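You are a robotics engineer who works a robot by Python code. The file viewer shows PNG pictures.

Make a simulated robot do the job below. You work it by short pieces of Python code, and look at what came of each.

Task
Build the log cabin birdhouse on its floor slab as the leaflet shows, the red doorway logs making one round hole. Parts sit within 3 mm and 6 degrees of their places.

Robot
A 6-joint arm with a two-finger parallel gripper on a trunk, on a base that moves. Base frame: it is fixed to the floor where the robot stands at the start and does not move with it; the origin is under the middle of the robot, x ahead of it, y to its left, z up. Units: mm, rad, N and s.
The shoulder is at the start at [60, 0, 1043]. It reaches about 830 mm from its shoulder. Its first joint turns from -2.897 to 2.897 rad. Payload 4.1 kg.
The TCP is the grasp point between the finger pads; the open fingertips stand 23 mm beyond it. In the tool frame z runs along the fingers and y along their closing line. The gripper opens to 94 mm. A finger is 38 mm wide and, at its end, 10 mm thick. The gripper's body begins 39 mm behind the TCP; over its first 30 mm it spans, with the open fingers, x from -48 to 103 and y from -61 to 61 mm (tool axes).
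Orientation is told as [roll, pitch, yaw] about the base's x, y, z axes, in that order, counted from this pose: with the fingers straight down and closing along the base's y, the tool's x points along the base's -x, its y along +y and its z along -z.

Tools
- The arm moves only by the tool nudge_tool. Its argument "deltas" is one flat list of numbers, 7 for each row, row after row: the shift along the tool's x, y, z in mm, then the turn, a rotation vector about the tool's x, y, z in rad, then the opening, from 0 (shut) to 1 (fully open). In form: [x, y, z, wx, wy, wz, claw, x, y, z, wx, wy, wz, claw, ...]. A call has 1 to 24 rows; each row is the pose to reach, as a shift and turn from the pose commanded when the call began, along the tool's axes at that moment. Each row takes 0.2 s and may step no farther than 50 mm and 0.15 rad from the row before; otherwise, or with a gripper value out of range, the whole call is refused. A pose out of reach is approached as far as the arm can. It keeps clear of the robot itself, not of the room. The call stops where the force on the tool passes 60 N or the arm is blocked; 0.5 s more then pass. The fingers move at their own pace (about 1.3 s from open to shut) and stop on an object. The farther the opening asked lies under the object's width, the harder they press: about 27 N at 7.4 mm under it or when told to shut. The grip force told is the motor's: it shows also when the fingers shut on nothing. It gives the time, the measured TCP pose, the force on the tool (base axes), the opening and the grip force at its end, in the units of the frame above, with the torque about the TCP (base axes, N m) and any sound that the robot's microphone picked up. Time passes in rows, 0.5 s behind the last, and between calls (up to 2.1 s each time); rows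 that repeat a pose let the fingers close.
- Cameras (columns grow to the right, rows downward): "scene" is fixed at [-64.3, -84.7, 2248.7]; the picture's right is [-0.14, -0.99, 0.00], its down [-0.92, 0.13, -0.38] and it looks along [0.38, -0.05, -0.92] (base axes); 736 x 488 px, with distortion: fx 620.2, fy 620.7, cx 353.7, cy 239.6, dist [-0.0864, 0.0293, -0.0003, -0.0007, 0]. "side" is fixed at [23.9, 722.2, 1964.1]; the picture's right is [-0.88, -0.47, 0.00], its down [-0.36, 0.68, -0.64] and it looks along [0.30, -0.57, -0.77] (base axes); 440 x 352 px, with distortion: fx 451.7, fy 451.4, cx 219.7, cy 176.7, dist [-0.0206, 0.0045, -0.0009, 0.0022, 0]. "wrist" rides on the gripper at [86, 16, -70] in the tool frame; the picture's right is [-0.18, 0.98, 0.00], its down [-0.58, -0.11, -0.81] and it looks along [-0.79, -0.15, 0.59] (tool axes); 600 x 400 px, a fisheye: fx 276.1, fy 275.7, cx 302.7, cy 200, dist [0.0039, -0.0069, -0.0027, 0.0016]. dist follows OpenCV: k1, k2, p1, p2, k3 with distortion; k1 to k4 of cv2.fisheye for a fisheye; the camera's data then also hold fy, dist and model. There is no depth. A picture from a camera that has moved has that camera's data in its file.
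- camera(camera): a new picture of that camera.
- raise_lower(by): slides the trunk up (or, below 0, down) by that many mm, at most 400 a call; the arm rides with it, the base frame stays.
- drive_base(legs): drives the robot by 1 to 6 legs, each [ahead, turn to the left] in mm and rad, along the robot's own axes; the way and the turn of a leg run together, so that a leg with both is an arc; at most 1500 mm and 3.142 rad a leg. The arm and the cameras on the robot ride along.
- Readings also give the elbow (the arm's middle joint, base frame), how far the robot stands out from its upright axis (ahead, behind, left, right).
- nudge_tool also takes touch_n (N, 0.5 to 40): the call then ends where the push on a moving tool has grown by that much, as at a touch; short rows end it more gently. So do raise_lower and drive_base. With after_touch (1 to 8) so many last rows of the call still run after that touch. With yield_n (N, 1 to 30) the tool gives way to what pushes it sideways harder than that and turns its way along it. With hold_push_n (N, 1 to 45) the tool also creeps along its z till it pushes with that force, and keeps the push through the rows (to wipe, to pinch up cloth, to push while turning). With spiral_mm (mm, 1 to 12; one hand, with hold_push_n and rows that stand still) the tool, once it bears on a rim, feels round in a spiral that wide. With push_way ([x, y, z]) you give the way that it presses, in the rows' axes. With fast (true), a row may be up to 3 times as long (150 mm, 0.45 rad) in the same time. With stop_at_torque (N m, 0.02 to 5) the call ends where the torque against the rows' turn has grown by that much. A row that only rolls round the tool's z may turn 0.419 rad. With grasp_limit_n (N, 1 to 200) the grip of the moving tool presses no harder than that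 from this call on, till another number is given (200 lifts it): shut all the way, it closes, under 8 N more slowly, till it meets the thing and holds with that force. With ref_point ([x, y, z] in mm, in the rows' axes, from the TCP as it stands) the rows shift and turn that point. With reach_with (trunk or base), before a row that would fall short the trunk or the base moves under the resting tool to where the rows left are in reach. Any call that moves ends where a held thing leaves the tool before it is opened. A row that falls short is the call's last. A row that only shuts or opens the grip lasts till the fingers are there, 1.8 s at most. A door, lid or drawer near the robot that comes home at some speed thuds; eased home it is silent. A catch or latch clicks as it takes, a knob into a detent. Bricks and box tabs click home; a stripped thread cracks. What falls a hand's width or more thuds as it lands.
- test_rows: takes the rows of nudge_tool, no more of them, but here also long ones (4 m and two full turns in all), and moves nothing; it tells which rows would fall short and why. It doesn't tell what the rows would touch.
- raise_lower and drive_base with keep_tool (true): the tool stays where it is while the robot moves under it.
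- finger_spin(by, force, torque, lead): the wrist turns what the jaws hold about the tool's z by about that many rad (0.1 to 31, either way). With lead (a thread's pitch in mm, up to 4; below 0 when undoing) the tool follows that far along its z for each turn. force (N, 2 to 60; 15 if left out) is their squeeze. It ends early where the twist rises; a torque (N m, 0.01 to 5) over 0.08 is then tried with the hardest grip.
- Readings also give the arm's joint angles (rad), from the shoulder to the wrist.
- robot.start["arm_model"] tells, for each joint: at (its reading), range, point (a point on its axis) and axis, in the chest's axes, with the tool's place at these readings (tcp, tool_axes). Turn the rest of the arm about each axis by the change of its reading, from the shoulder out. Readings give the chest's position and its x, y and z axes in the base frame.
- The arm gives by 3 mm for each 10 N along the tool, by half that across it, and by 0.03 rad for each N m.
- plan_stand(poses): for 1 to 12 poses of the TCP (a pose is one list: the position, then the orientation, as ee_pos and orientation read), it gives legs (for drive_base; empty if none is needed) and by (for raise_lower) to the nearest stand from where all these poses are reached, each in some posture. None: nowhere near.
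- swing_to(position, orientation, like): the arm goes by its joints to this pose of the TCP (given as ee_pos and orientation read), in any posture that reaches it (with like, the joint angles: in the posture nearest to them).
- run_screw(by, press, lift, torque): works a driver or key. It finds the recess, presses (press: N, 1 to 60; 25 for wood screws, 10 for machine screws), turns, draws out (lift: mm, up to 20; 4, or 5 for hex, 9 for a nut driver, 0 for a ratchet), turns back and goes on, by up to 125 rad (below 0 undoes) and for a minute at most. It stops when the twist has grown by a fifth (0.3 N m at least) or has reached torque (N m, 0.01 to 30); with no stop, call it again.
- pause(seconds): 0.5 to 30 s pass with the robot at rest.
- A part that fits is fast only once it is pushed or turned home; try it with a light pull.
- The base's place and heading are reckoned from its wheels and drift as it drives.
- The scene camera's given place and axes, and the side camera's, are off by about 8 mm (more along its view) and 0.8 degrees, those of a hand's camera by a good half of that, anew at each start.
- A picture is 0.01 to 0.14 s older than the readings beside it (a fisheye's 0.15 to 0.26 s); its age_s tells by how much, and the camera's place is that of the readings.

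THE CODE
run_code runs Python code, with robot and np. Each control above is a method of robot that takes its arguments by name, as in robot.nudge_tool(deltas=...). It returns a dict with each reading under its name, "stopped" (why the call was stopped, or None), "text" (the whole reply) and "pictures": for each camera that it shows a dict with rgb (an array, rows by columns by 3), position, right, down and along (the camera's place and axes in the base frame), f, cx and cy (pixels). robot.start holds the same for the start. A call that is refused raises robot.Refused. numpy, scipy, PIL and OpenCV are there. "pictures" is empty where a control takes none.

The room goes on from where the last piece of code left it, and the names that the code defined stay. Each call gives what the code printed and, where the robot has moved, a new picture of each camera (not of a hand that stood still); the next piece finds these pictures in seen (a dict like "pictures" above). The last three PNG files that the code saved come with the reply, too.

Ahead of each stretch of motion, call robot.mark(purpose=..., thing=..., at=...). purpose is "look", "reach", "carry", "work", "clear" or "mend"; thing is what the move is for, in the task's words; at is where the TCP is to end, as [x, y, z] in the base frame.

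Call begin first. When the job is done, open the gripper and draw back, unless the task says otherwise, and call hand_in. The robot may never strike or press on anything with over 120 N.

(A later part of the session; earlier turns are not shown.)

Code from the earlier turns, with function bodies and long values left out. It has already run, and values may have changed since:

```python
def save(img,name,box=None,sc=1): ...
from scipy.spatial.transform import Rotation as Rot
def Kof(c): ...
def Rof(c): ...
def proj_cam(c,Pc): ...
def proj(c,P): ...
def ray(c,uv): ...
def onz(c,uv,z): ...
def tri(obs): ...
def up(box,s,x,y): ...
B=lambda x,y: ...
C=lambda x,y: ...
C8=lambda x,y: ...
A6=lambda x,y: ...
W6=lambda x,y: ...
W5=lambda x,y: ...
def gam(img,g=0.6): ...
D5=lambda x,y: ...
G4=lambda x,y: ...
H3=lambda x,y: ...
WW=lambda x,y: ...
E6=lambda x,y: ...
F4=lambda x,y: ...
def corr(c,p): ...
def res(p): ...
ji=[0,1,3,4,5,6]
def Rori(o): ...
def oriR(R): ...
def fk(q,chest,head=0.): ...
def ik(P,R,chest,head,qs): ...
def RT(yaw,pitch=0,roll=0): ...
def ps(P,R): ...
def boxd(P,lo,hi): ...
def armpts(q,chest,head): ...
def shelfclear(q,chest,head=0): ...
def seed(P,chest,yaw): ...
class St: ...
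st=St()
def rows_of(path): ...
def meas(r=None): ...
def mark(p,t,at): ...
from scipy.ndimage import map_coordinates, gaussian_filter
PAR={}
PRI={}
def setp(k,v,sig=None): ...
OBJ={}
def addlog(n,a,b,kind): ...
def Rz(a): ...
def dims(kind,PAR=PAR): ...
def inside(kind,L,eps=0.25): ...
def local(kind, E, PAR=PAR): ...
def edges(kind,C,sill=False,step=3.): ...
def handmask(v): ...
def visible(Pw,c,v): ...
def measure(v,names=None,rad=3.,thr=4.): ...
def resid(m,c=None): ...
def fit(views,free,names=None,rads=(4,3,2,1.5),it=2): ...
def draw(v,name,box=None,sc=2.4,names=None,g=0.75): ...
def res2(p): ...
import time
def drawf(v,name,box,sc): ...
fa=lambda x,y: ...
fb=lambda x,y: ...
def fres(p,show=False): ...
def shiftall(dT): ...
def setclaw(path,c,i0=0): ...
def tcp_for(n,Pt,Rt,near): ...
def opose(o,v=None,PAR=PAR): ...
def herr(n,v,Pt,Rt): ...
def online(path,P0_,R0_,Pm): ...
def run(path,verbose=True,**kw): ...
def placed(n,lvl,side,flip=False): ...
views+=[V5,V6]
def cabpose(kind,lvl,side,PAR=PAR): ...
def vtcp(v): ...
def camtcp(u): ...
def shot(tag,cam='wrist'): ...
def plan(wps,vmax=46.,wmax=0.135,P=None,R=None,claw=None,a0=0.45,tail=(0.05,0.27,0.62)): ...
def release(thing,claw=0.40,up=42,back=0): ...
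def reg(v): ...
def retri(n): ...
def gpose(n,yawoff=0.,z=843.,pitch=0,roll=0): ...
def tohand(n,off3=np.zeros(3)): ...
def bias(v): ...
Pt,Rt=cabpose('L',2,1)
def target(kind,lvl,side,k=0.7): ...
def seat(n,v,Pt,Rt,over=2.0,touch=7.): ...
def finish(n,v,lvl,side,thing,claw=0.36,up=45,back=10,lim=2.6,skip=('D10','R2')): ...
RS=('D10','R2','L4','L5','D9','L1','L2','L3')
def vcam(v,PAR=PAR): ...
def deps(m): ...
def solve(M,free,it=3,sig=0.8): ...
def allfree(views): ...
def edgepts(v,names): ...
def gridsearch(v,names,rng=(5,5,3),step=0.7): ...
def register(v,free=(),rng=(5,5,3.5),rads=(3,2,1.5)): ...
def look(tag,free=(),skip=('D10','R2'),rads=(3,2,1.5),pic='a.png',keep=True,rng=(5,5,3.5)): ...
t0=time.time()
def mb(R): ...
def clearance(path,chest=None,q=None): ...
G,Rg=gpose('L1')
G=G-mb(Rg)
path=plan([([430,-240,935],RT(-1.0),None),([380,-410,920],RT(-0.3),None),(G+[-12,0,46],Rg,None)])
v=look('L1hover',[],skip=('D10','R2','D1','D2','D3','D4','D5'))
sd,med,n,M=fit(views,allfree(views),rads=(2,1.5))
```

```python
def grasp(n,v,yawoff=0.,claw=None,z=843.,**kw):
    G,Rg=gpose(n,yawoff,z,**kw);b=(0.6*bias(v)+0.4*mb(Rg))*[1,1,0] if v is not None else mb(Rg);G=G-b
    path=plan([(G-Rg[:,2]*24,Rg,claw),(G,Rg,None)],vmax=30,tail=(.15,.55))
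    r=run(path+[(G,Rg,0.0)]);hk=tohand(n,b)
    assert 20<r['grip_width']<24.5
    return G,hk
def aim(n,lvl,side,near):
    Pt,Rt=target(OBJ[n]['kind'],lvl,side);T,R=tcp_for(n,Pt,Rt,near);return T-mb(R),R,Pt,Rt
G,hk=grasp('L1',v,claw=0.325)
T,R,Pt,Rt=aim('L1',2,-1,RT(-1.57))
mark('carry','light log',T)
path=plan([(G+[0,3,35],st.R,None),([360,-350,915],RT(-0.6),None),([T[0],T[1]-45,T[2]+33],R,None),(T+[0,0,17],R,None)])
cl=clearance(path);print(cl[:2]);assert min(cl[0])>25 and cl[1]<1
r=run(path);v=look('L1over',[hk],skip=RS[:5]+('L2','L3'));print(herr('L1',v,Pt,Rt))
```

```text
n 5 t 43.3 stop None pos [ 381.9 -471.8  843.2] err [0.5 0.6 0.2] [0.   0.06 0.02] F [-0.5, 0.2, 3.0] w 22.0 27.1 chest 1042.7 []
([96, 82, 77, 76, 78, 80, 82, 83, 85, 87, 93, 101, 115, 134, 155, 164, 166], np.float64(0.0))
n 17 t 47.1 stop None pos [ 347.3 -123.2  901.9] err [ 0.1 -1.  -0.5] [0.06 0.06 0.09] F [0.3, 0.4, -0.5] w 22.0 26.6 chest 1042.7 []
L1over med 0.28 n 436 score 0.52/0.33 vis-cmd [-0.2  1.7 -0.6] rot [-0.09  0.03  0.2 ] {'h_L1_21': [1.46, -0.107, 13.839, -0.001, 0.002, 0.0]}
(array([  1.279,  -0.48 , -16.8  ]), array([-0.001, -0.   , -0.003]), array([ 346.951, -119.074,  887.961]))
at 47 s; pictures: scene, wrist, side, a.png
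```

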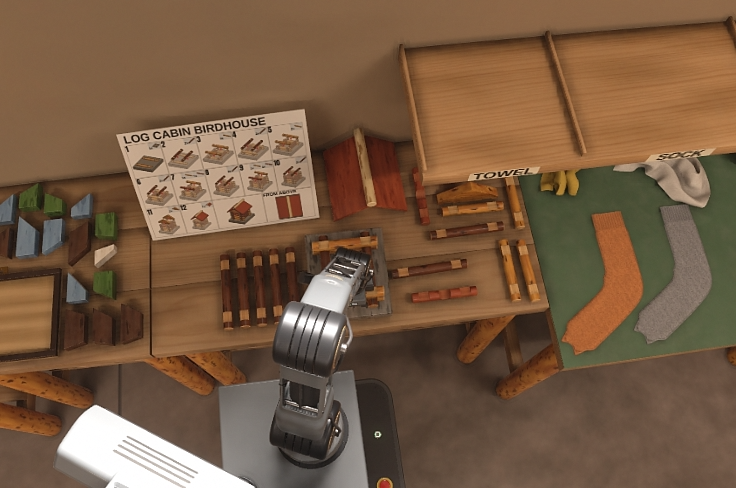

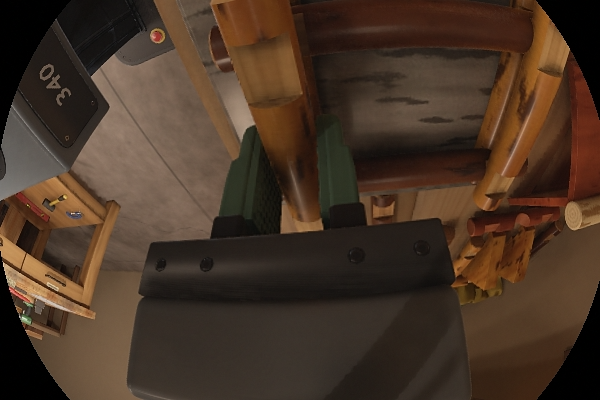

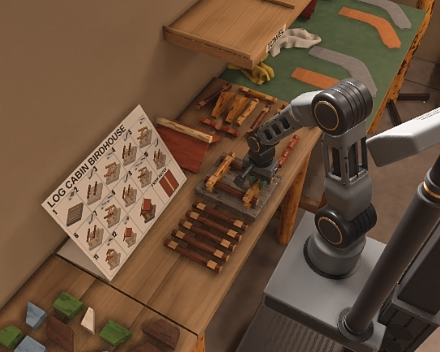

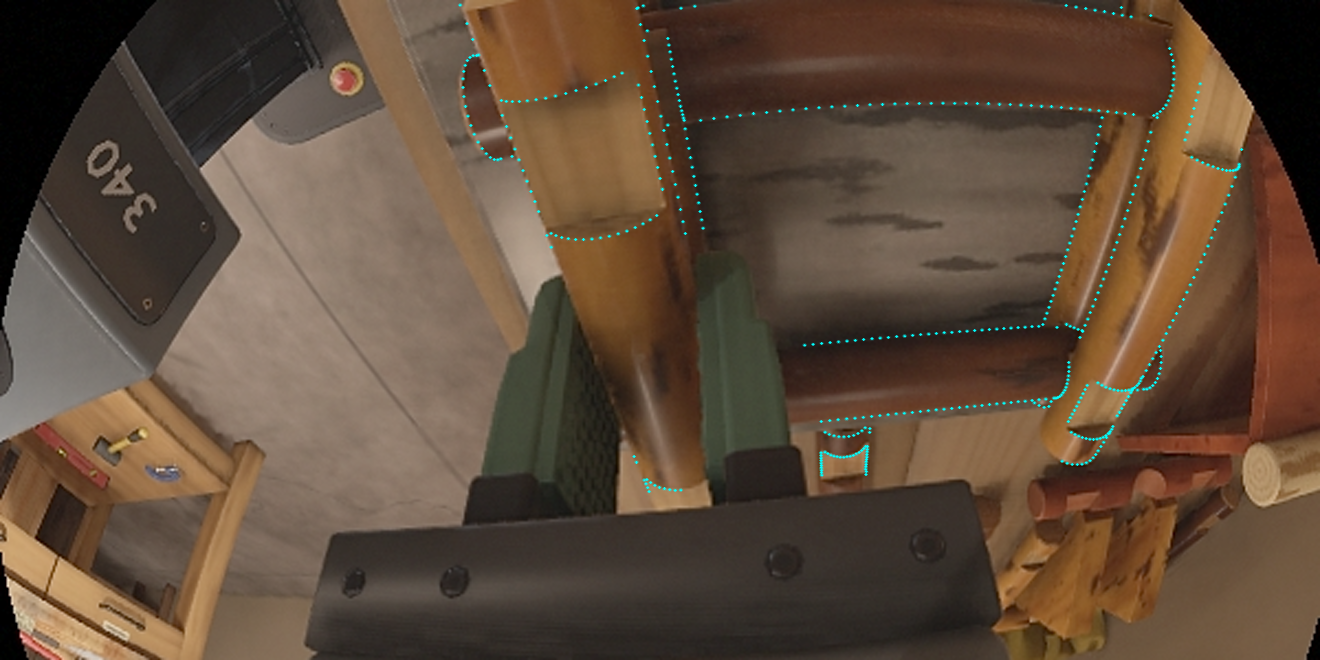

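```python
RS2=('D10','R2','L4','L5','D9','L2','L3')
v=finish('L1',v,2,-1,'light log',claw=0.33,skip=RS2)
```

```text
n 7 t 49.4 stop stopped in row 7: the force on the tool changed by as much as was aske pos [ 348.5 -123.8  884.8] err [ 0.  -1.1  1.2] [ 0.09 -0.   -0.12] F [0.2, -0.1, 0.4] w 22.0 26.9 chest 1042.6 []
shift [  1.3  -0.5 -16.8] rot [-0.03 -0.   -0.2 ] z above seat -0.8 tq [0.04, 0.0, 0.0]
L1seat med 0.31 n 424 score 0.52/0.30 vis-cmd [0.7 2.4 0.6] rot [0.08 0.08 0.04] {}
seat err [-0.8 -0.7 -0.4] [-0.18 -0.04  0.15]
n 5 t 51.3 stop None pos [ 349.1 -111.4  930. ] err [0.4 1.3 0.2] [ 0.09 -0.   -0.12] F [-0.4, 1.2, 0.8] w 31.3 0.0 chest 1042.7 []
L1done med 0.31 n 635 score 0.56/0.33 vis-cmd [1.2 2.7 0.8] rot [0.02 0.06 0.07] {'c_L1': [0.294, -0.916, 0.167, -0.006, -0.002, -0.004]}
at 51 s; pictures: scene, wrist, side, a.png
```

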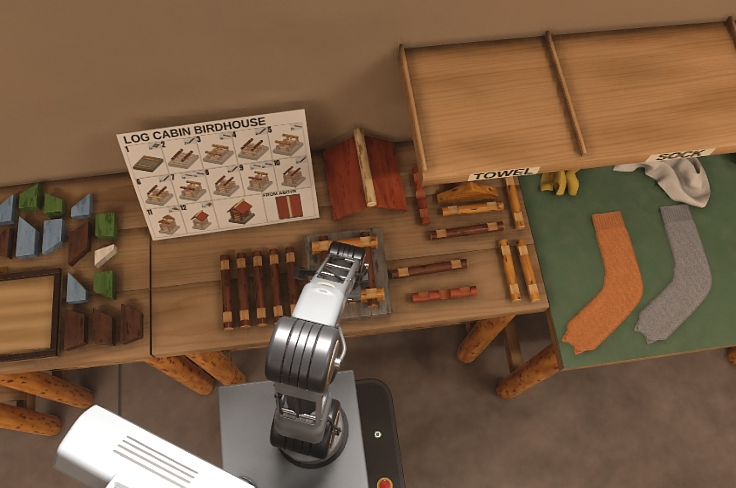

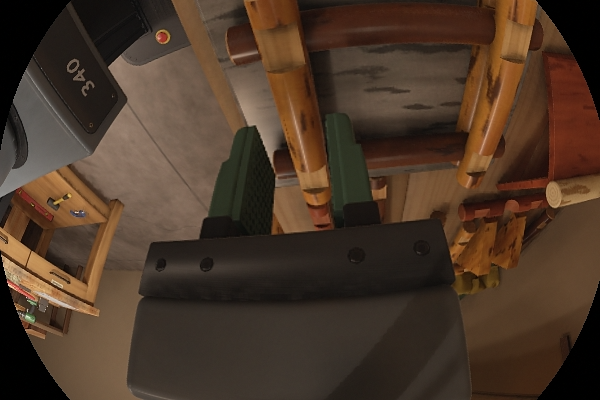

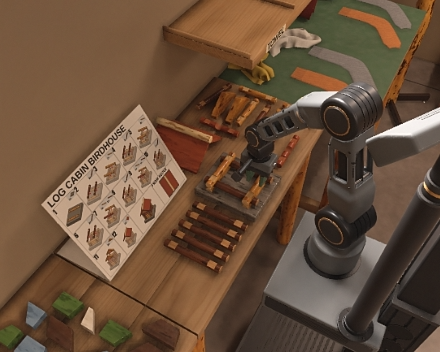

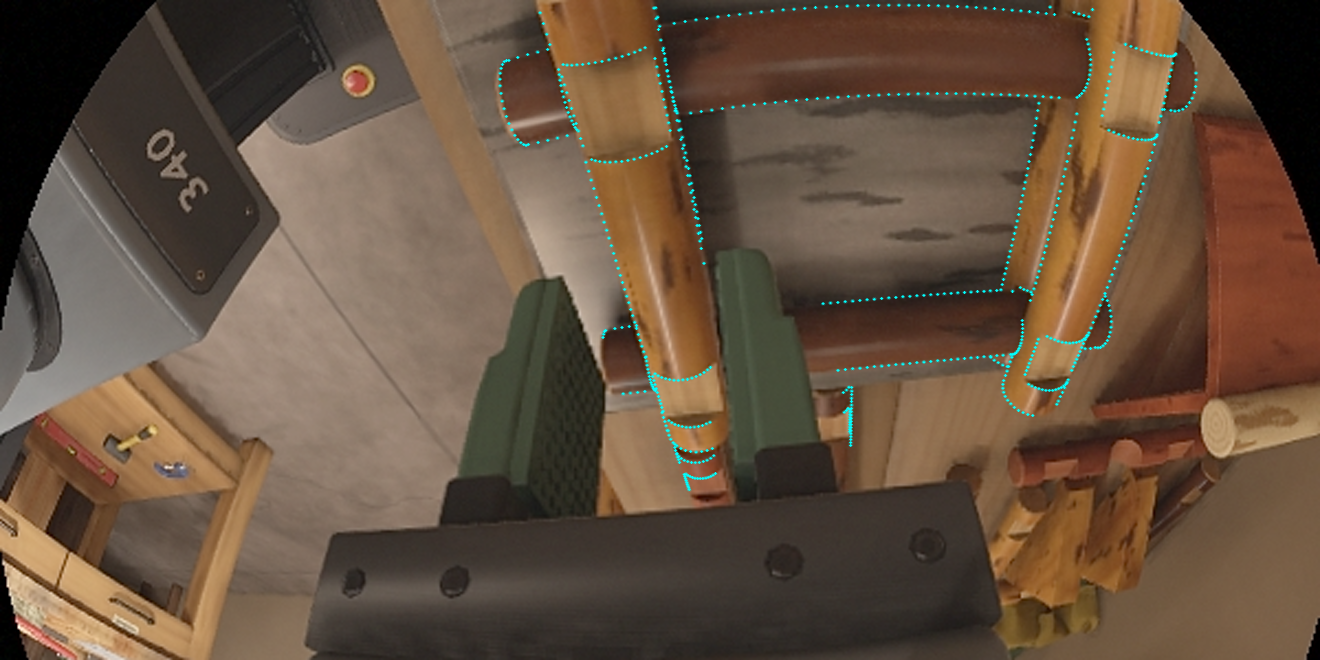

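```python
def refit(show=(),last=14):
    vs=[u for u in views if u['cam']!='wrist' or u['tag'] in ('start','overslab','D7hover','L1hover','L0hover')]
    vs+=[u for u in views if not any(u is w for w in vs)][-last:]
    sd,med,n,M=fit(vs,allfree(vs),rads=(1.5,))
    for k in show: print(k,PAR[k],sd[k] if k in sd else '')
def seat(n,v,Pt,Rt,over=2.0,touch=7.,wv=0.6):
    e,w,Ph=herr(n,v,Pt,Rt)
    dR=Rot.from_rotvec(w).as_matrix();Tm,_=vtcp(v)
    shift=e+(dR@(Tm-Ph)-(Tm-Ph))+(1-wv)*(bias(v)-bmodel(st.R))*[1,1,0]
    Pe=st.P+shift;Re=dR@st.R;h=-shift[2]
    hs=[x for x in (h*0.5+5.5,9,6,3.5,1.2,-0.6,-over) if x<h-0.5]
    r=run([(Pe+[0,0,x],Re,st.claw) for x in hs],touch_n=touch)
    print('shift',shift.round(1),'rot',np.degrees(w).round(2),'z above seat %.1f'%(r['ee_pos'][2]-Pe[2]),'tq',r['ft_torque'])
    return r,r['ee_pos'][2]-Pe[2]
bmodel=mb
def go(path,need=25,**kw):
    cl=clearance(path)
    assert min(cl[0])>need and cl[1]<1,cl[:2]
    if len(path)>24: raise Exception('too long %d'%len(path))
    return run(path,**kw)
def fetch(n,thing,via,yawoff=0.,claw=None,z=843.,**kw):
    G,Rg=gpose(n,yawoff,z,**kw);b=bmodel(Rg);G=G-b
    mark('reach',thing,G)
    path=plan(via(G,Rg)+[(G-Rg[:,2]*40,Rg,claw),(G-Rg[:,2]*22,Rg,None),(G,Rg,None)],tail=(.1,.3,.45,.7))
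    r=go(path+[(G,Rg,0.0)]);hk=tohand(n,b)
    assert 20<r['grip_width']<24.5
    return G,hk
def aim(n,lvl,side,near):
    Pt,Rt=target(OBJ[n]['kind'],lvl,side);T,R=tcp_for(n,Pt,Rt,near);return T-bmodel(R),R,Pt,Rt
refit(['mount','slab','shape','c_D7','c_D6','c_L0','c_L1','D5','D4'])
G,hk=fetch('D5','dark log',lambda G,Rg:[([375,20,935],RT(-0.8),None),(G+[-3,-12,62],Rg,None)])
T,R,Pt,Rt=aim('D5',3,-1,st.R)
mark('carry','dark log',T)
path=plan([(G+[0,-2,36],st.R,None),([T[0],60,925],R,None),([T[0],T[1]+60,T[2]+44],R,None),(T+[0,2,29],R,None),(T+[0,0,17],R,None)])
r=go(path);v=look('D5over',[hk]);print(herr('D5',v,Pt,Rt),bmodel(R))
```

```text
mount [ 2.981  1.111  0.014  0.     0.001 -0.001] [0.718 0.499 0.299 0.003 0.003 0.002]
slab [ 412.969 -120.427  847.17    -0.02 ] [0.443 0.444 0.643 0.001]
shape [11.661  5.782 12.207 65.068 91.857 50.057 77.212 12.014] [0.018 0.026 0.023 0.089 0.128 0.072 0.113 0.168]
c_D7 [ 0.247 -0.395  0.014  0.006  0.    -0.003] [0.06  0.078 0.175 0.006 0.001 0.001]
c_D6 [ 0.536 -0.38  -0.03   0.013 -0.     0.002] [0.074 0.077 0.179 0.011 0.001 0.001]
c_L0 [-0.064 -0.062  0.066  0.012  0.     0.002] [0.129 0.097 0.332 0.008 0.001 0.001]
c_L1 [ 0.256 -0.898  0.15  -0.006 -0.002 -0.003] [0.255 0.123 0.37  0.015 0.003 0.002]
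D5 [408.661 173.106  -0.007] [0.577 0.579 0.002]
D4 [408.439 133.198  -0.006] [0.546 0.548 0.002]
n 18 t 55.6 stop None pos [413.5 171.5 843.8] err [ 1.9 -0.5  0.8] [ 0.06 -0.06  0.12] F [-0.7, 0.0, 0.0] w 22.2 27.0 chest 1042.7 []
n 12 t 58.5 stop None pos [ 416.6 -171.5  915.7] err [1.4 0.1 1.2] [-0.   -0.06 -0.19] F [0.8, 0.1, 0.2] w 22.2 27.2 chest 1042.7 []
D5over med 0.21 n 1564 score 0.58/0.37 vis-cmd [-2.1  0.1  1.6] rot [ 0.01 -0.09 -0.04] {'h_D5_24': [1.53, 0.085, 14.096, -0.001, 0.001, -0.002]}
(array([  0.673,   0.99 , -18.734]), array([-0.001,  0.   , -0.002]), array([ 411.618, -171.403,  901.999])) [-2.958  1.17  -0.   ]
at 58 s; pictures: scene, wrist, side, a.png
```

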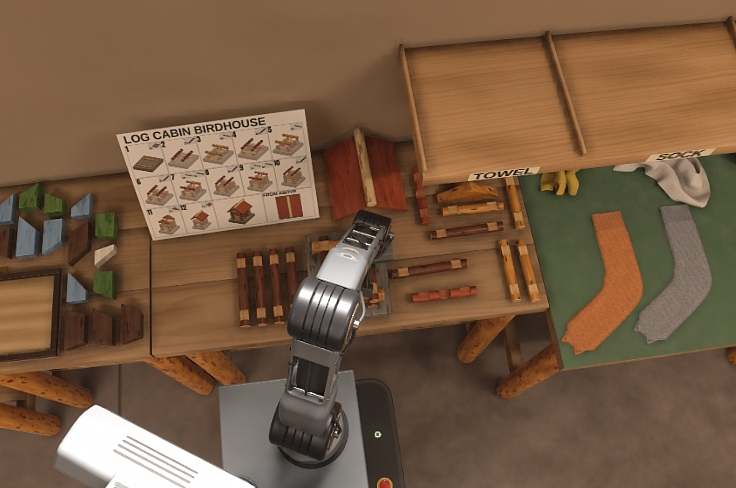

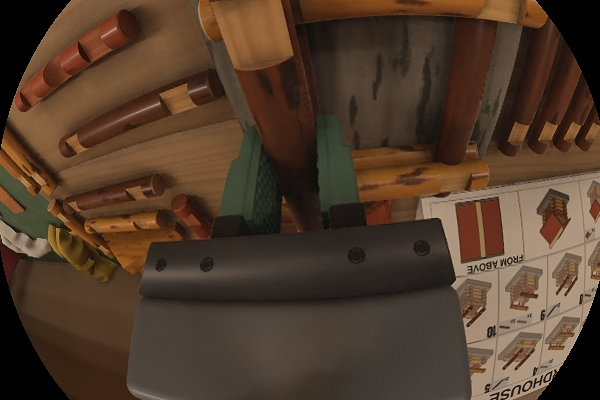

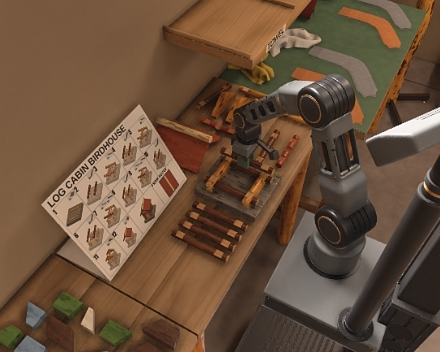

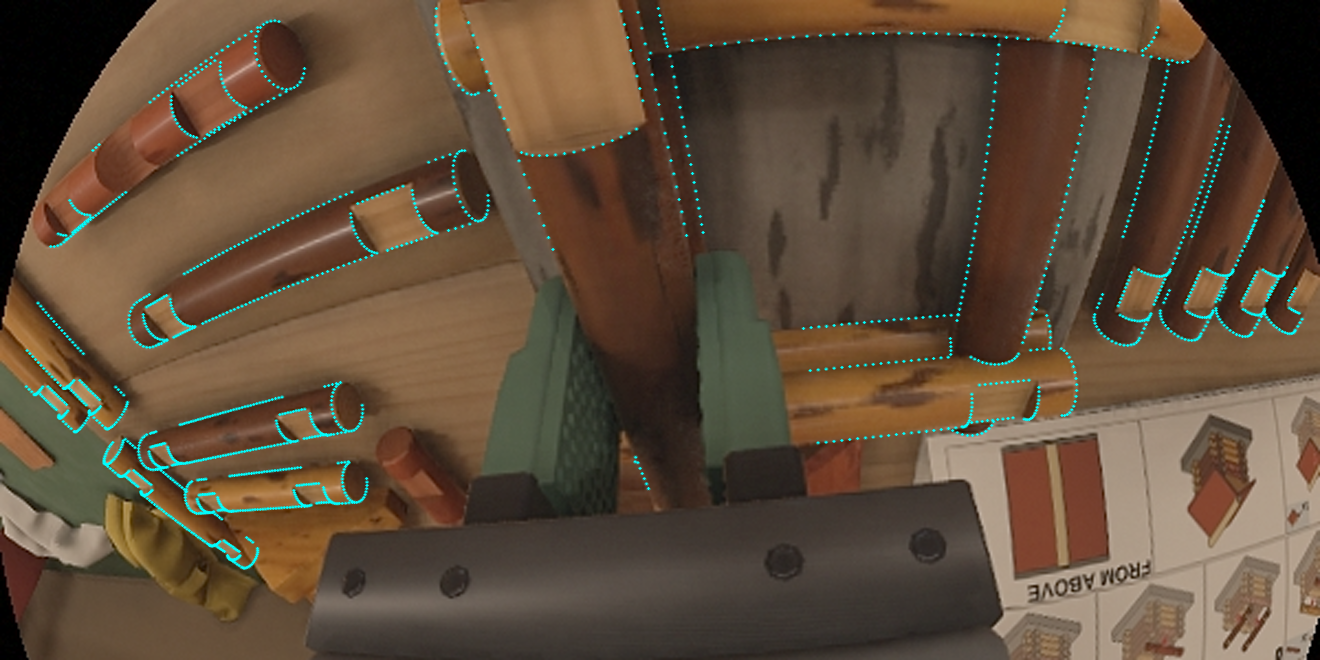

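```python
ERRS=[np.array(e) for e in ([.4,1.3,.2],[1.9,-.5,.8],[1.4,.1,1.2])]
run0=run
def run(path,verbose=True,**kw):
    r=run0(path,verbose,**kw)
    if r['stopped']: ERRS.clear()
    elif np.linalg.norm(r['contact_force'])<4.5: ERRS.append(meas(r)[0]-st.P)
    return r
def coff():
    e=ERRS[-4:];return np.sum(e,0)/(len(e)+1) if e else np.zeros(3)
def bmodel(R): return mb(R)+coff()*[1,1,0.7]
v=finish('D5',v,3,-1,'dark log',claw=0.33)
if OBJ['D5']['mode']=='cab':
    import shutil;shutil.copy('a.png','c.png')
    G,hk=fetch('D4','dark log',lambda G,Rg:[([407,-20,945],Rg,None),(G+[0,-12,66],Rg,None)])
    T,R,Pt,Rt=aim('D4',3,1,st.R)
    mark('carry','dark log',T)
    path=plan([(G+[0,-2,36],st.R,None),([T[0],T[1]+75,T[2]+42],R,None),(T+[0,3,30],R,None),(T+[0,0,17],R,None)])
    r=go(path);v=look('D4over',[hk]);print(herr('D4',v,Pt,Rt),bmodel(R))
```

```text
n 7 t 60.1 stop None pos [ 416.8 -170.8  897. ] err [0.9 0.3 3.3] [ 0.01 -0.08 -0.09] F [0.0, 0.6, 4.9] w 22.2 27.2 chest 1042.8 []
shift [  0.6   0.5 -18.7] rot [-0.07  0.03 -0.09] z above seat 1.3 tq [-0.03, -0.04, -0.01]
D5seat med 0.20 n 1385 score 0.58/0.36 vis-cmd [-2.4  0.8  3.6] rot [ 0.01 -0.07  0.06] {}
seat err [ 0.3 -0.2 -0. ] [ 0.   -0.01 -0.1 ]
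n 5 t 62.1 stop None pos [ 407.  -171.   940.4] err [ 1.1 -0.2  1.7] [ 0.06 -0.14 -0.09] F [0.0, 0.1, -1.2] w 31.2 0.0 chest 1042.7 []
D5done med 0.21 n 1808 score 0.58/0.36 vis-cmd [-1.9  0.7 -0.2] rot [ 0.06 -0.2   0.08] {'c_D5': [-0.026, 0.112, 0.003, 0.006, -0.0, -0.0]}
n 13 t 65.5 stop None pos [410.5 131.  843. ] err [ 0.  -0.9  0.5] [-0.   -0.11  0.08] F [0.1, 0.8, -0.8] w 22.1 26.7 chest 1042.7 []
n 9 t 67.6 stop None pos [416.7 -72.7 915.7] err [ 0.3 -1.5  1.7] [-0.11  0.23 -0.02] F [-0.4, 0.7, 0.2] w 22.1 26.4 chest 1042.7 []
D4over med 0.21 n 1371 score 0.56/0.31 vis-cmd [-2.2 -0.4  3.2] rot [0.03 0.28 0.07] {'h_D4_27': [-1.814, -0.032, 13.983, -0.001, 0.001, -0.001]}
(array([ -1.618,   1.341, -19.856]), array([-0.001, -0.006, -0.002]), array([415.94 , -71.66 , 903.231])) [-2.392  0.675  0.714]
at 68 s; pictures: scene, wrist, side, c.png, a.png
```

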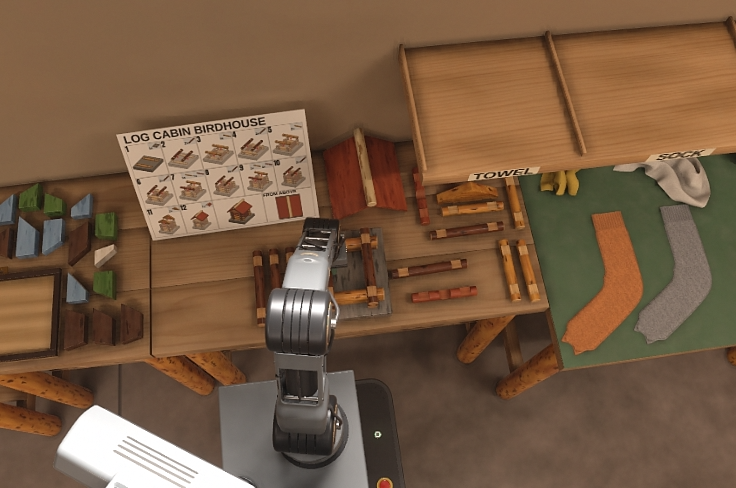

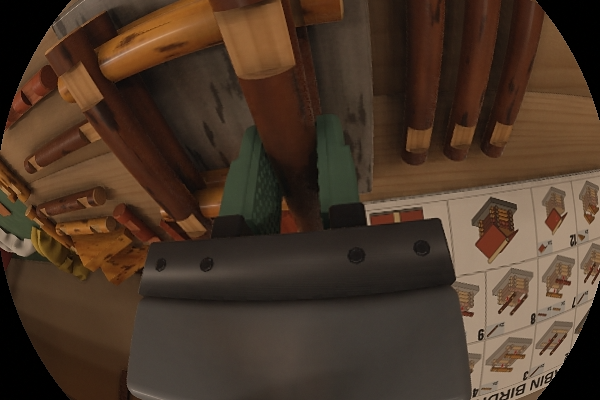

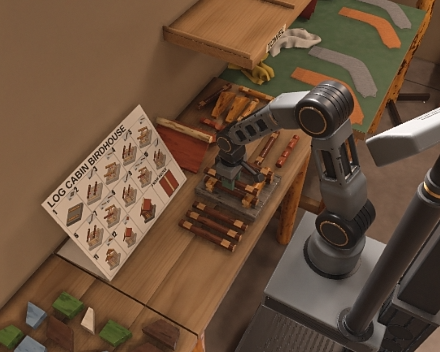

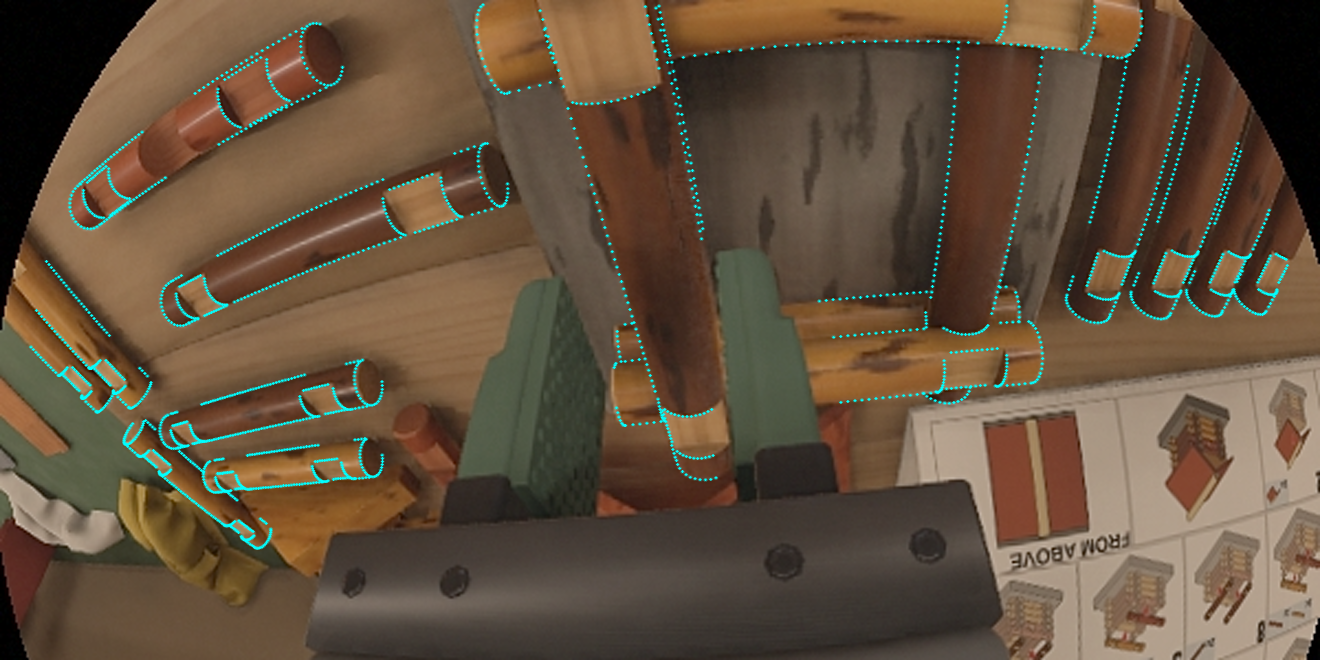

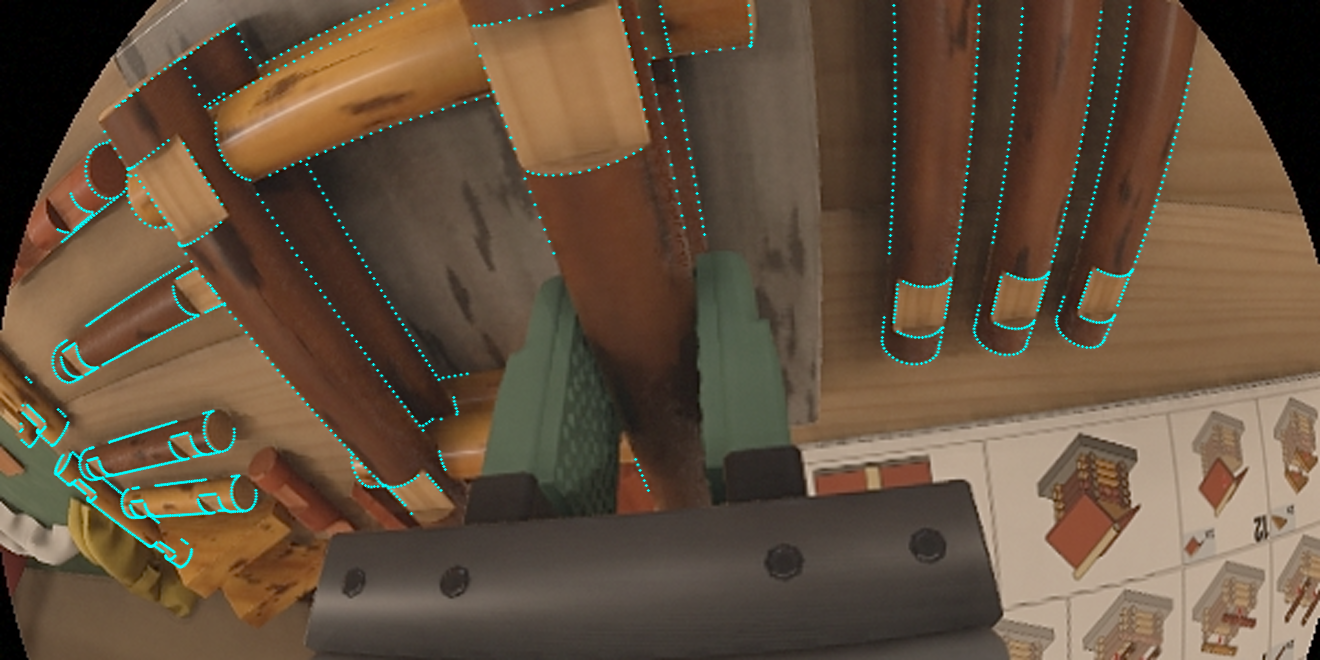

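```python
v=finish('D4',v,3,1,'dark log',claw=0.33)
if OBJ['D4']['mode']=='cab':
    shutil.copy('a.png','c.png');refit(['mount','c_D5','c_D4','L2'])
    G,hk=fetch('L2','light log',lambda G,Rg:[([385,-250,945],Rg,None),(G+[-3,22,68],Rg,None)])
    T,R,Pt,Rt=aim('L2',4,1,RT(-1.57))
    mark('carry','light log',T)
    path=plan([(G+[0,3,36],st.R,None),([375,-330,935],RT(-0.55),None),([405,-200,955],RT(-1.1),None),([T[0]-20,T[1]-8,T[2]+42],R,None),(T+[0,0,28],R,None),(T+[0,0,17],R,None)])
    r=go(path);v=look('L2over',[hk],skip=RS2[:5]+('L3',));print(herr('L2',v,Pt,Rt),bmodel(R))
```

```text
n 7 t 69.7 stop stopped in row 7: the force on the tool changed by as much as was aske pos [416.2 -71.7 897.6] err [ 1.4 -1.4  5.5] [-0.04  0.17  0.24] F [-0.1, 0.5, 0.9] w 22.1 27.0 chest 1042.6 []
shift [ -1.6   0.9 -19.9] rot [-0.08 -0.34 -0.14] z above seat 3.5 tq [0.02, 0.03, 0.01]
D4seat med 0.23 n 1272 score 0.55/0.30 vis-cmd [-1.9  0.5  0. ] rot [-0.02  0.2   0.23] {}
seat err [-0.4 -0.5 -0.3] [ 0.05  0.08 -0.16]
n 5 t 71.6 stop None pos [404.5 -69.9 942.4] err [-0.   0.1 -0.1] [-0.16  0.17  0.24] F [0.7, 0.0, -1.1] w 31.0 0.1 chest 1042.7 []
D4done med 0.22 n 1565 score 0.55/0.32 vis-cmd [-2.7  0.7 -0. ] rot [-0.02  0.16  0.22] {'c_D4': [0.106, 0.288, 0.059, -0.008, -0.0, -0.0]}
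mount [ 3.07   1.156  0.014 -0.001  0.002 -0.001] [0.66  0.475 0.299 0.003 0.003 0.002]
c_D5 [-0.047  0.09   0.028  0.008  0.002 -0.   ] [0.09  0.108 0.304 0.008 0.001 0.001]
c_D4 [ 0.105  0.265  0.044 -0.008 -0.    -0.   ] [0.215 0.133 0.355 0.017 0.003 0.002]
L2 [ 374.645 -512.657   -0.006] [0.719 0.721 0.002]
n 16 t 75.6 stop None pos [ 378.1 -514.5  843. ] err [ 0.4 -0.6 -0. ] [ 0.11 -0.12 -0.15] F [-0.6, 1.0, -0.1] w 22.2 26.9 chest 1042.7 []
n 17 t 79.3 stop None pos [ 478.8 -124.2  926.3] err [ 2.1  0.2 -0.3] [-0.23 -0.05  0.34] F [0.0, 0.1, -1.2] w 22.2 26.9 chest 1042.7 []
L2over med 0.25 n 524 score 0.57/0.34 vis-cmd [1.5 3.1 0.1] rot [-0.09 -0.19  0.22] {'h_L2_30': [0.58, -0.139, 14.101, -0.001, 0.001, 0.001]}
(array([ -0.102,  -0.762, -17.371]), array([ 0.   ,  0.004, -0.003]), array([ 478.112, -120.725,  912.551])) [ 1.846  2.948 -0.078]
at 79 s; pictures: scene, wrist, side, c.png, a.png
```

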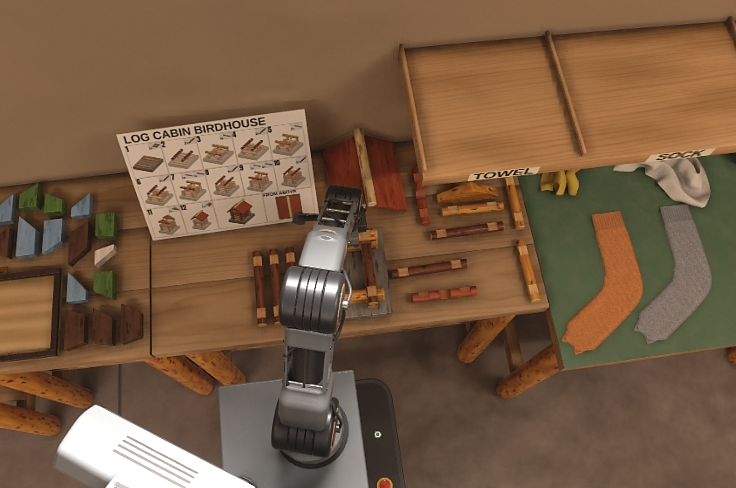

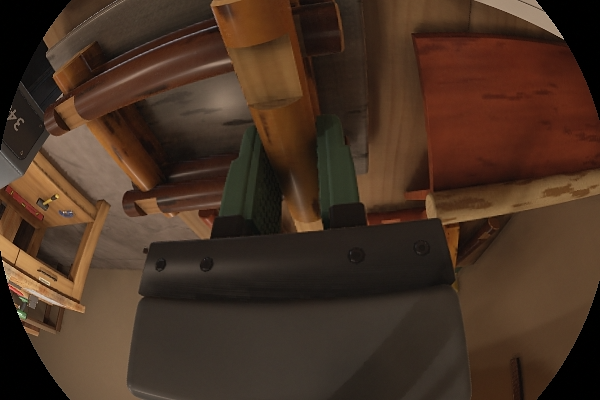

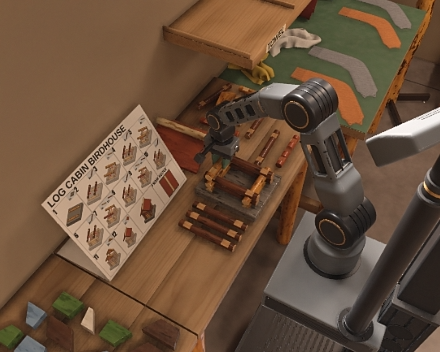

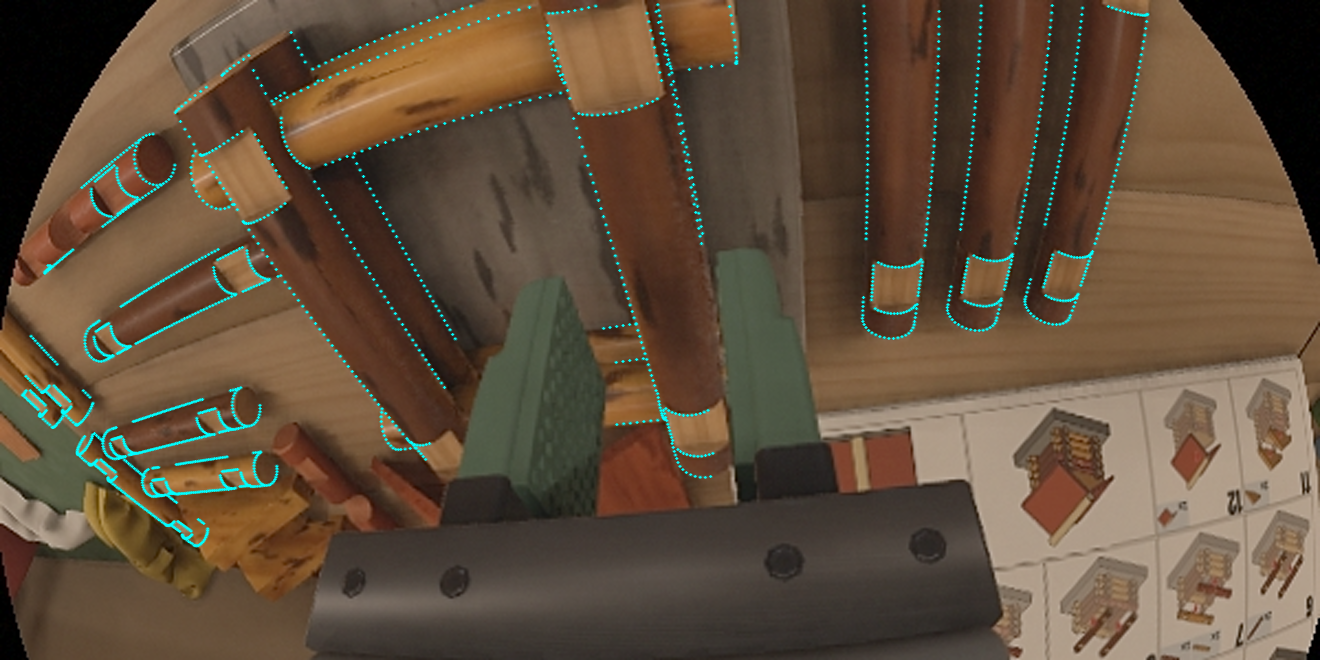

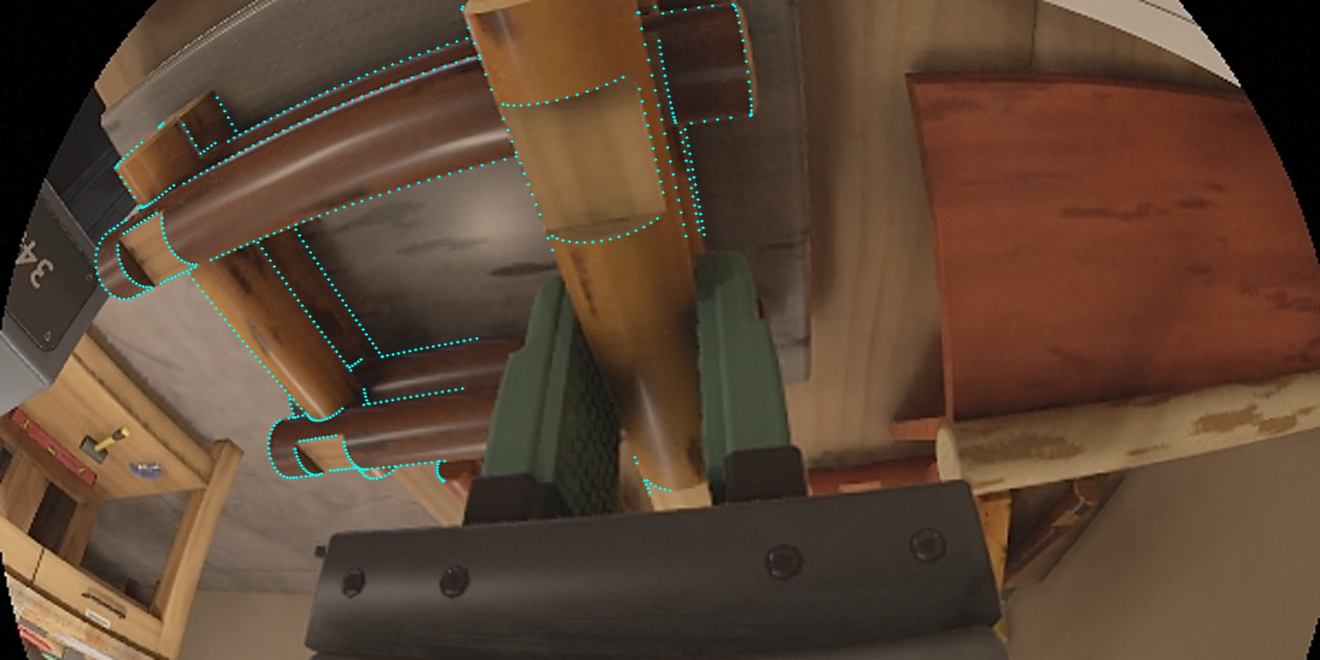

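```python
RS3=RS2[:5]+('L3',)
v=finish('L2',v,4,1,'light log',claw=0.37,skip=RS3)
if OBJ['L2']['mode']=='cab':
    shutil.copy('a.png','c.png');refit(['mount','c_L2','L3'])
    G,hk=fetch('L3','light log',lambda G,Rg:[([400,-210,955],RT(-1.1),None),([368,-390,935],RT(-0.45),None),(G+[-4,22,64],Rg,None)])
    T,R,Pt,Rt=aim('L3',4,-1,RT(-1.57))
    mark('carry','light log',T)
    path=plan([(G+[-1,5,36],st.R,None),([352,-370,935],RT(-0.7),None),([T[0],T[1]-55,T[2]+42],R,None),(T+[0,-3,29],R,None),(T+[0,0,17],R,None)])
    r=go(path);v=look('L3over',[hk],skip=RS2[:5]);print(herr('L3',v,Pt,Rt),bmodel(R))
```

```text
n 7 t 81.6 stop stopped in row 7: the force on the tool changed by as much as was aske pos [ 478.5 -124.9  909.6] err [2.  0.2 2.4] [-0.08  0.15 -0.06] F [0.5, -0.4, 1.6] w 22.2 26.3 chest 1042.6 []
shift [ -0.2  -0.7 -17.4] rot [ 0.03  0.25 -0.18] z above seat 0.4 tq [0.0, 0.01, 0.01]
L2seat med 0.24 n 488 score 0.53/0.32 vis-cmd [1.3 3.1 0.1] rot [-0.13 -0.07 -0.03] {}
seat err [ 0.4 -0.1 -0.5] [ 0.04 -0.12  0.25]
n 5 t 83.3 stop None pos [ 476.9 -114.1  954.5] err [-0.   1.  -0.1] [-0.08  0.15 -0.06] F [0.4, -0.8, 0.5] w 35.1 0.0 chest 1042.7 []
L2done med 0.28 n 646 score 0.53/0.34 vis-cmd [ 1.   3.5 -1.6] rot [-0.11 -0.13 -0.04] {'c_L2': [0.207, 0.547, 0.303, 0.004, -0.002, -0.008]}
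mount [ 3.317  1.122  0.014 -0.     0.002 -0.001] [0.67  0.443 0.299 0.003 0.002 0.002]
c_L2 [ 0.213  0.464  0.204  0.004 -0.002 -0.007] [0.261 0.132 0.371 0.014 0.003 0.002]
L3 [ 368.479 -557.127    0.021] [0.743 0.758 0.003]
n 18 t 88.0 stop None pos [ 372.3 -559.3  843.9] err [ 0.5 -0.6  0.9] [-0.12  0.11 -0.1 ] F [0.1, -0.1, 0.0] w 22.1 27.0 chest 1042.7 []
n 17 t 91.7 stop None pos [ 346.4 -122.8  924.9] err [-0.2 -0.4 -1.5] [-0.11  0.17 -0.13] F [-0.4, -0.2, -0.5] w 22.1 27.2 chest 1042.7 []
L3over med 0.25 n 476 score 0.53/0.30 vis-cmd [-0.5  2.1  0.2] rot [-0.03 -0.03 -0.2 ] {'h_L3_33': [0.61, -0.037, 14.809, -0.001, -0.001, 0.001]}
(array([  1.878,   0.739, -16.522]), array([0.002, 0.002, 0.005]), array([ 346.048, -119.672,  911.783])) [ 1.252  3.276 -0.123]
at 92 s; pictures: scene, wrist, side, c.png, a.png
```

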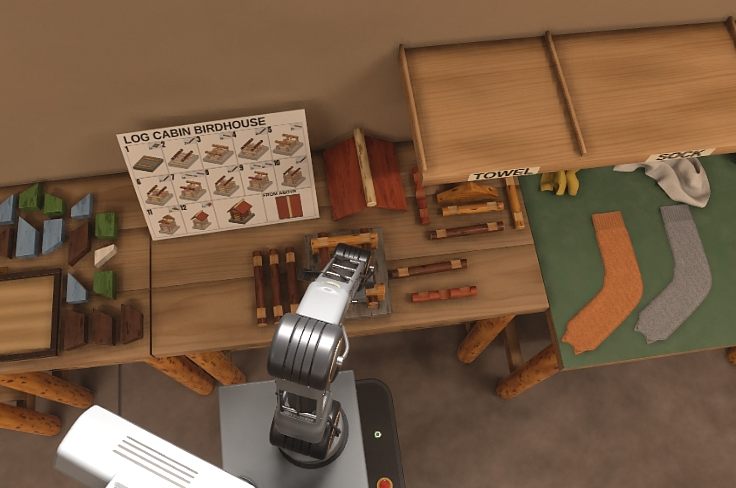

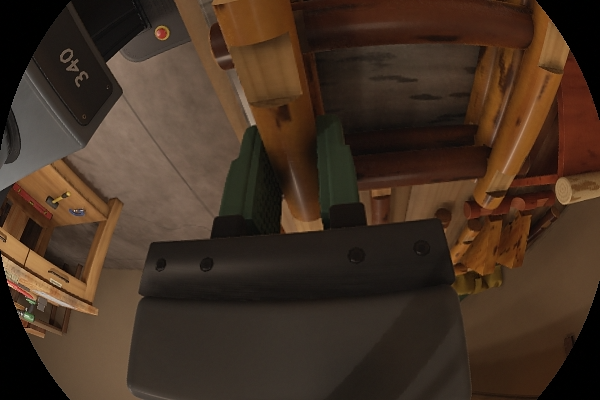

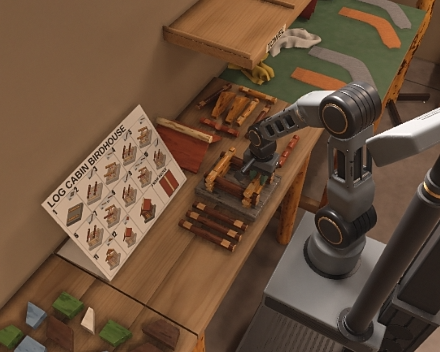

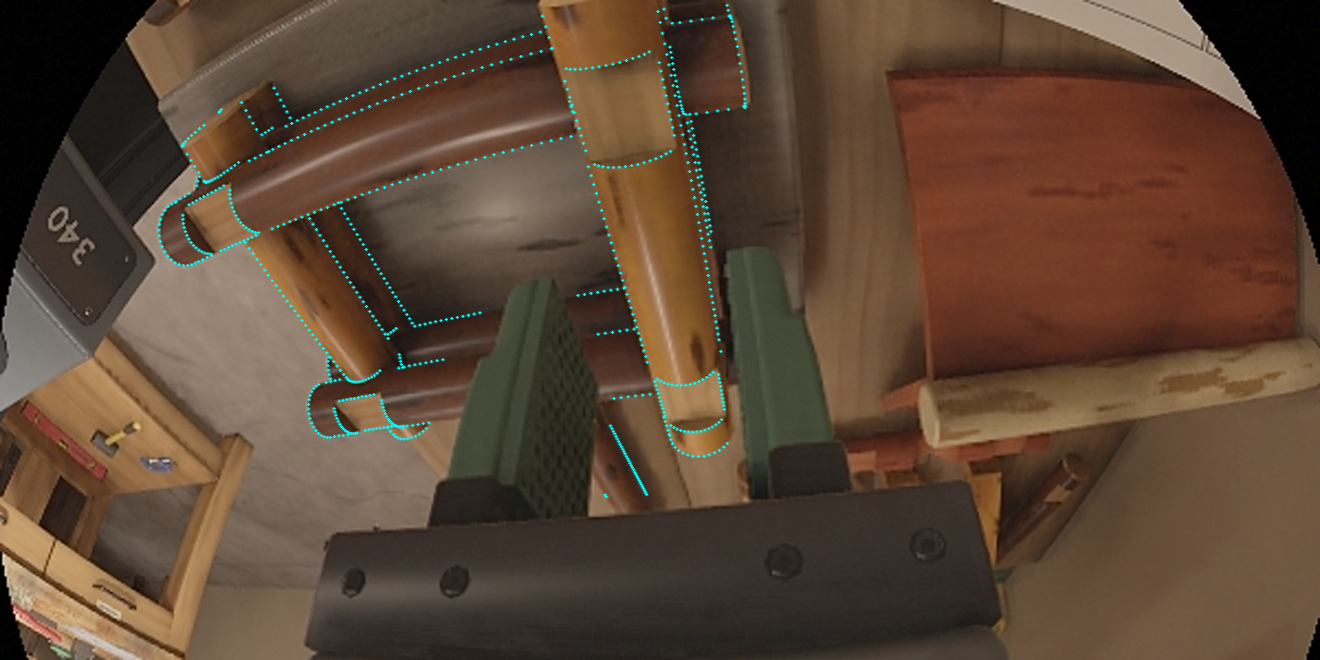

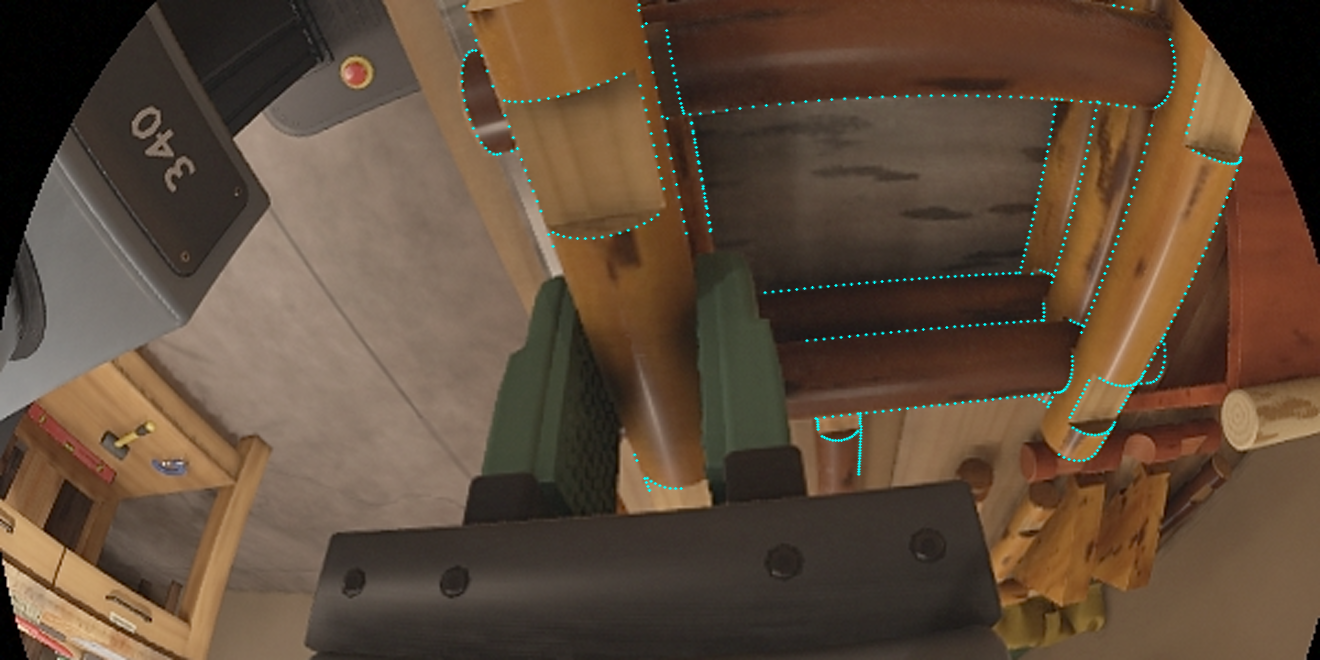

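```python
RS4=RS2[:5]
v=finish('L3',v,4,-1,'light log',claw=0.33,skip=RS4)
if OBJ['L3']['mode']=='cab':
    shutil.copy('a.png','c.png');refit(['mount','c_L2','c_L3','D3'])
    G,hk=fetch('D3','dark log',lambda G,Rg:[([378,5,950],RT(-0.75),None),(G+[-3,-8,62],Rg,None)])
    T,R,Pt,Rt=aim('D3',5,-1,st.R)
    mark('carry','dark log',T)
    path=plan([(G+[0,-1,40],st.R,None),([T[0],15,945],R,None),([T[0],T[1]+60,T[2]+42],R,None),(T+[0,2,29],R,None),(T+[0,0,17],R,None)])
    r=go(path);v=look('D3over',[hk]);print(herr('D3',v,Pt,Rt),bmodel(R))
```

```text
n 7 t 93.7 stop stopped in row 7: the force on the tool changed by as much as was aske pos [ 346.2 -122.3  910.1] err [-1.6 -0.2  2.3] [-0.09 -0.09  0.11] F [-0.5, -0.8, 1.8] w 22.1 26.9 chest 1042.6 []
shift [  1.2   0.2 -16.5] rot [0.09 0.09 0.28] z above seat 0.3 tq [0.07, 0.01, -0.05]
L3seat med 0.25 n 485 score 0.53/0.31 vis-cmd [0.1 3.  0.5] rot [ 0.11 -0.07  0.07] {}
seat err [ 0.1 -0.5 -0.6] [-0.14  0.04 -0.26]
n 5 t 95.3 stop None pos [ 348.7 -112.   955.2] err [0.7 0.2 0.1] [-0.09 -0.09  0.11] F [-0.7, 0.0, -0.2] w 31.3 0.1 chest 1042.7 []
L3done med 0.24 n 669 score 0.55/0.31 vis-cmd [1.3 2.8 0.4] rot [ 0.01 -0.05  0.09] {'c_L3': [0.434, 0.328, 0.062, -0.001, -0.002, 0.002]}
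mount [ 3.454  1.171  0.014 -0.001  0.002 -0.   ] [0.637 0.424 0.299 0.003 0.002 0.002]
c_L2 [ 0.14   0.411  0.088  0.001 -0.    -0.005] [0.141 0.101 0.282 0.008 0.001 0.001]
c_L3 [ 0.372  0.312  0.098 -0.001 -0.002  0.003] [0.235 0.121 0.346 0.015 0.003 0.002]
D3 [408.315  93.686  -0.007] [0.504 0.509 0.002]
n 18 t 99.7 stop None pos [411.8  92.7 843.3] err [0.4 0.3 0.3] [ 0.06  0.17 -0.05] F [0.4, -0.9, 0.6] w 22.2 27.2 chest 1042.7 []
n 11 t 102.2 stop None pos [ 414.8 -171.1  939.4] err [0.1 0.1 0.9] [-0.29 -0.17 -0.11] F [0.3, -0.6, -0.3] w 22.2 27.2 chest 1042.7 []
D3over med 0.21 n 1437 score 0.55/0.33 vis-cmd [-2.7  0.8  2.7] rot [-0.04  0.05 -0.03] {'h_D3_36': [0.713, -0.059, 14.836, -0.001, -0.001, 0.001]}
(array([  0.368,   0.705, -19.193]), array([-0.   ,  0.001,  0.001]), array([ 411.242, -170.461,  926.381])) [-3.129  1.378  0.231]
at 102 s; pictures: scene, wrist, side, c.png, a.png
```

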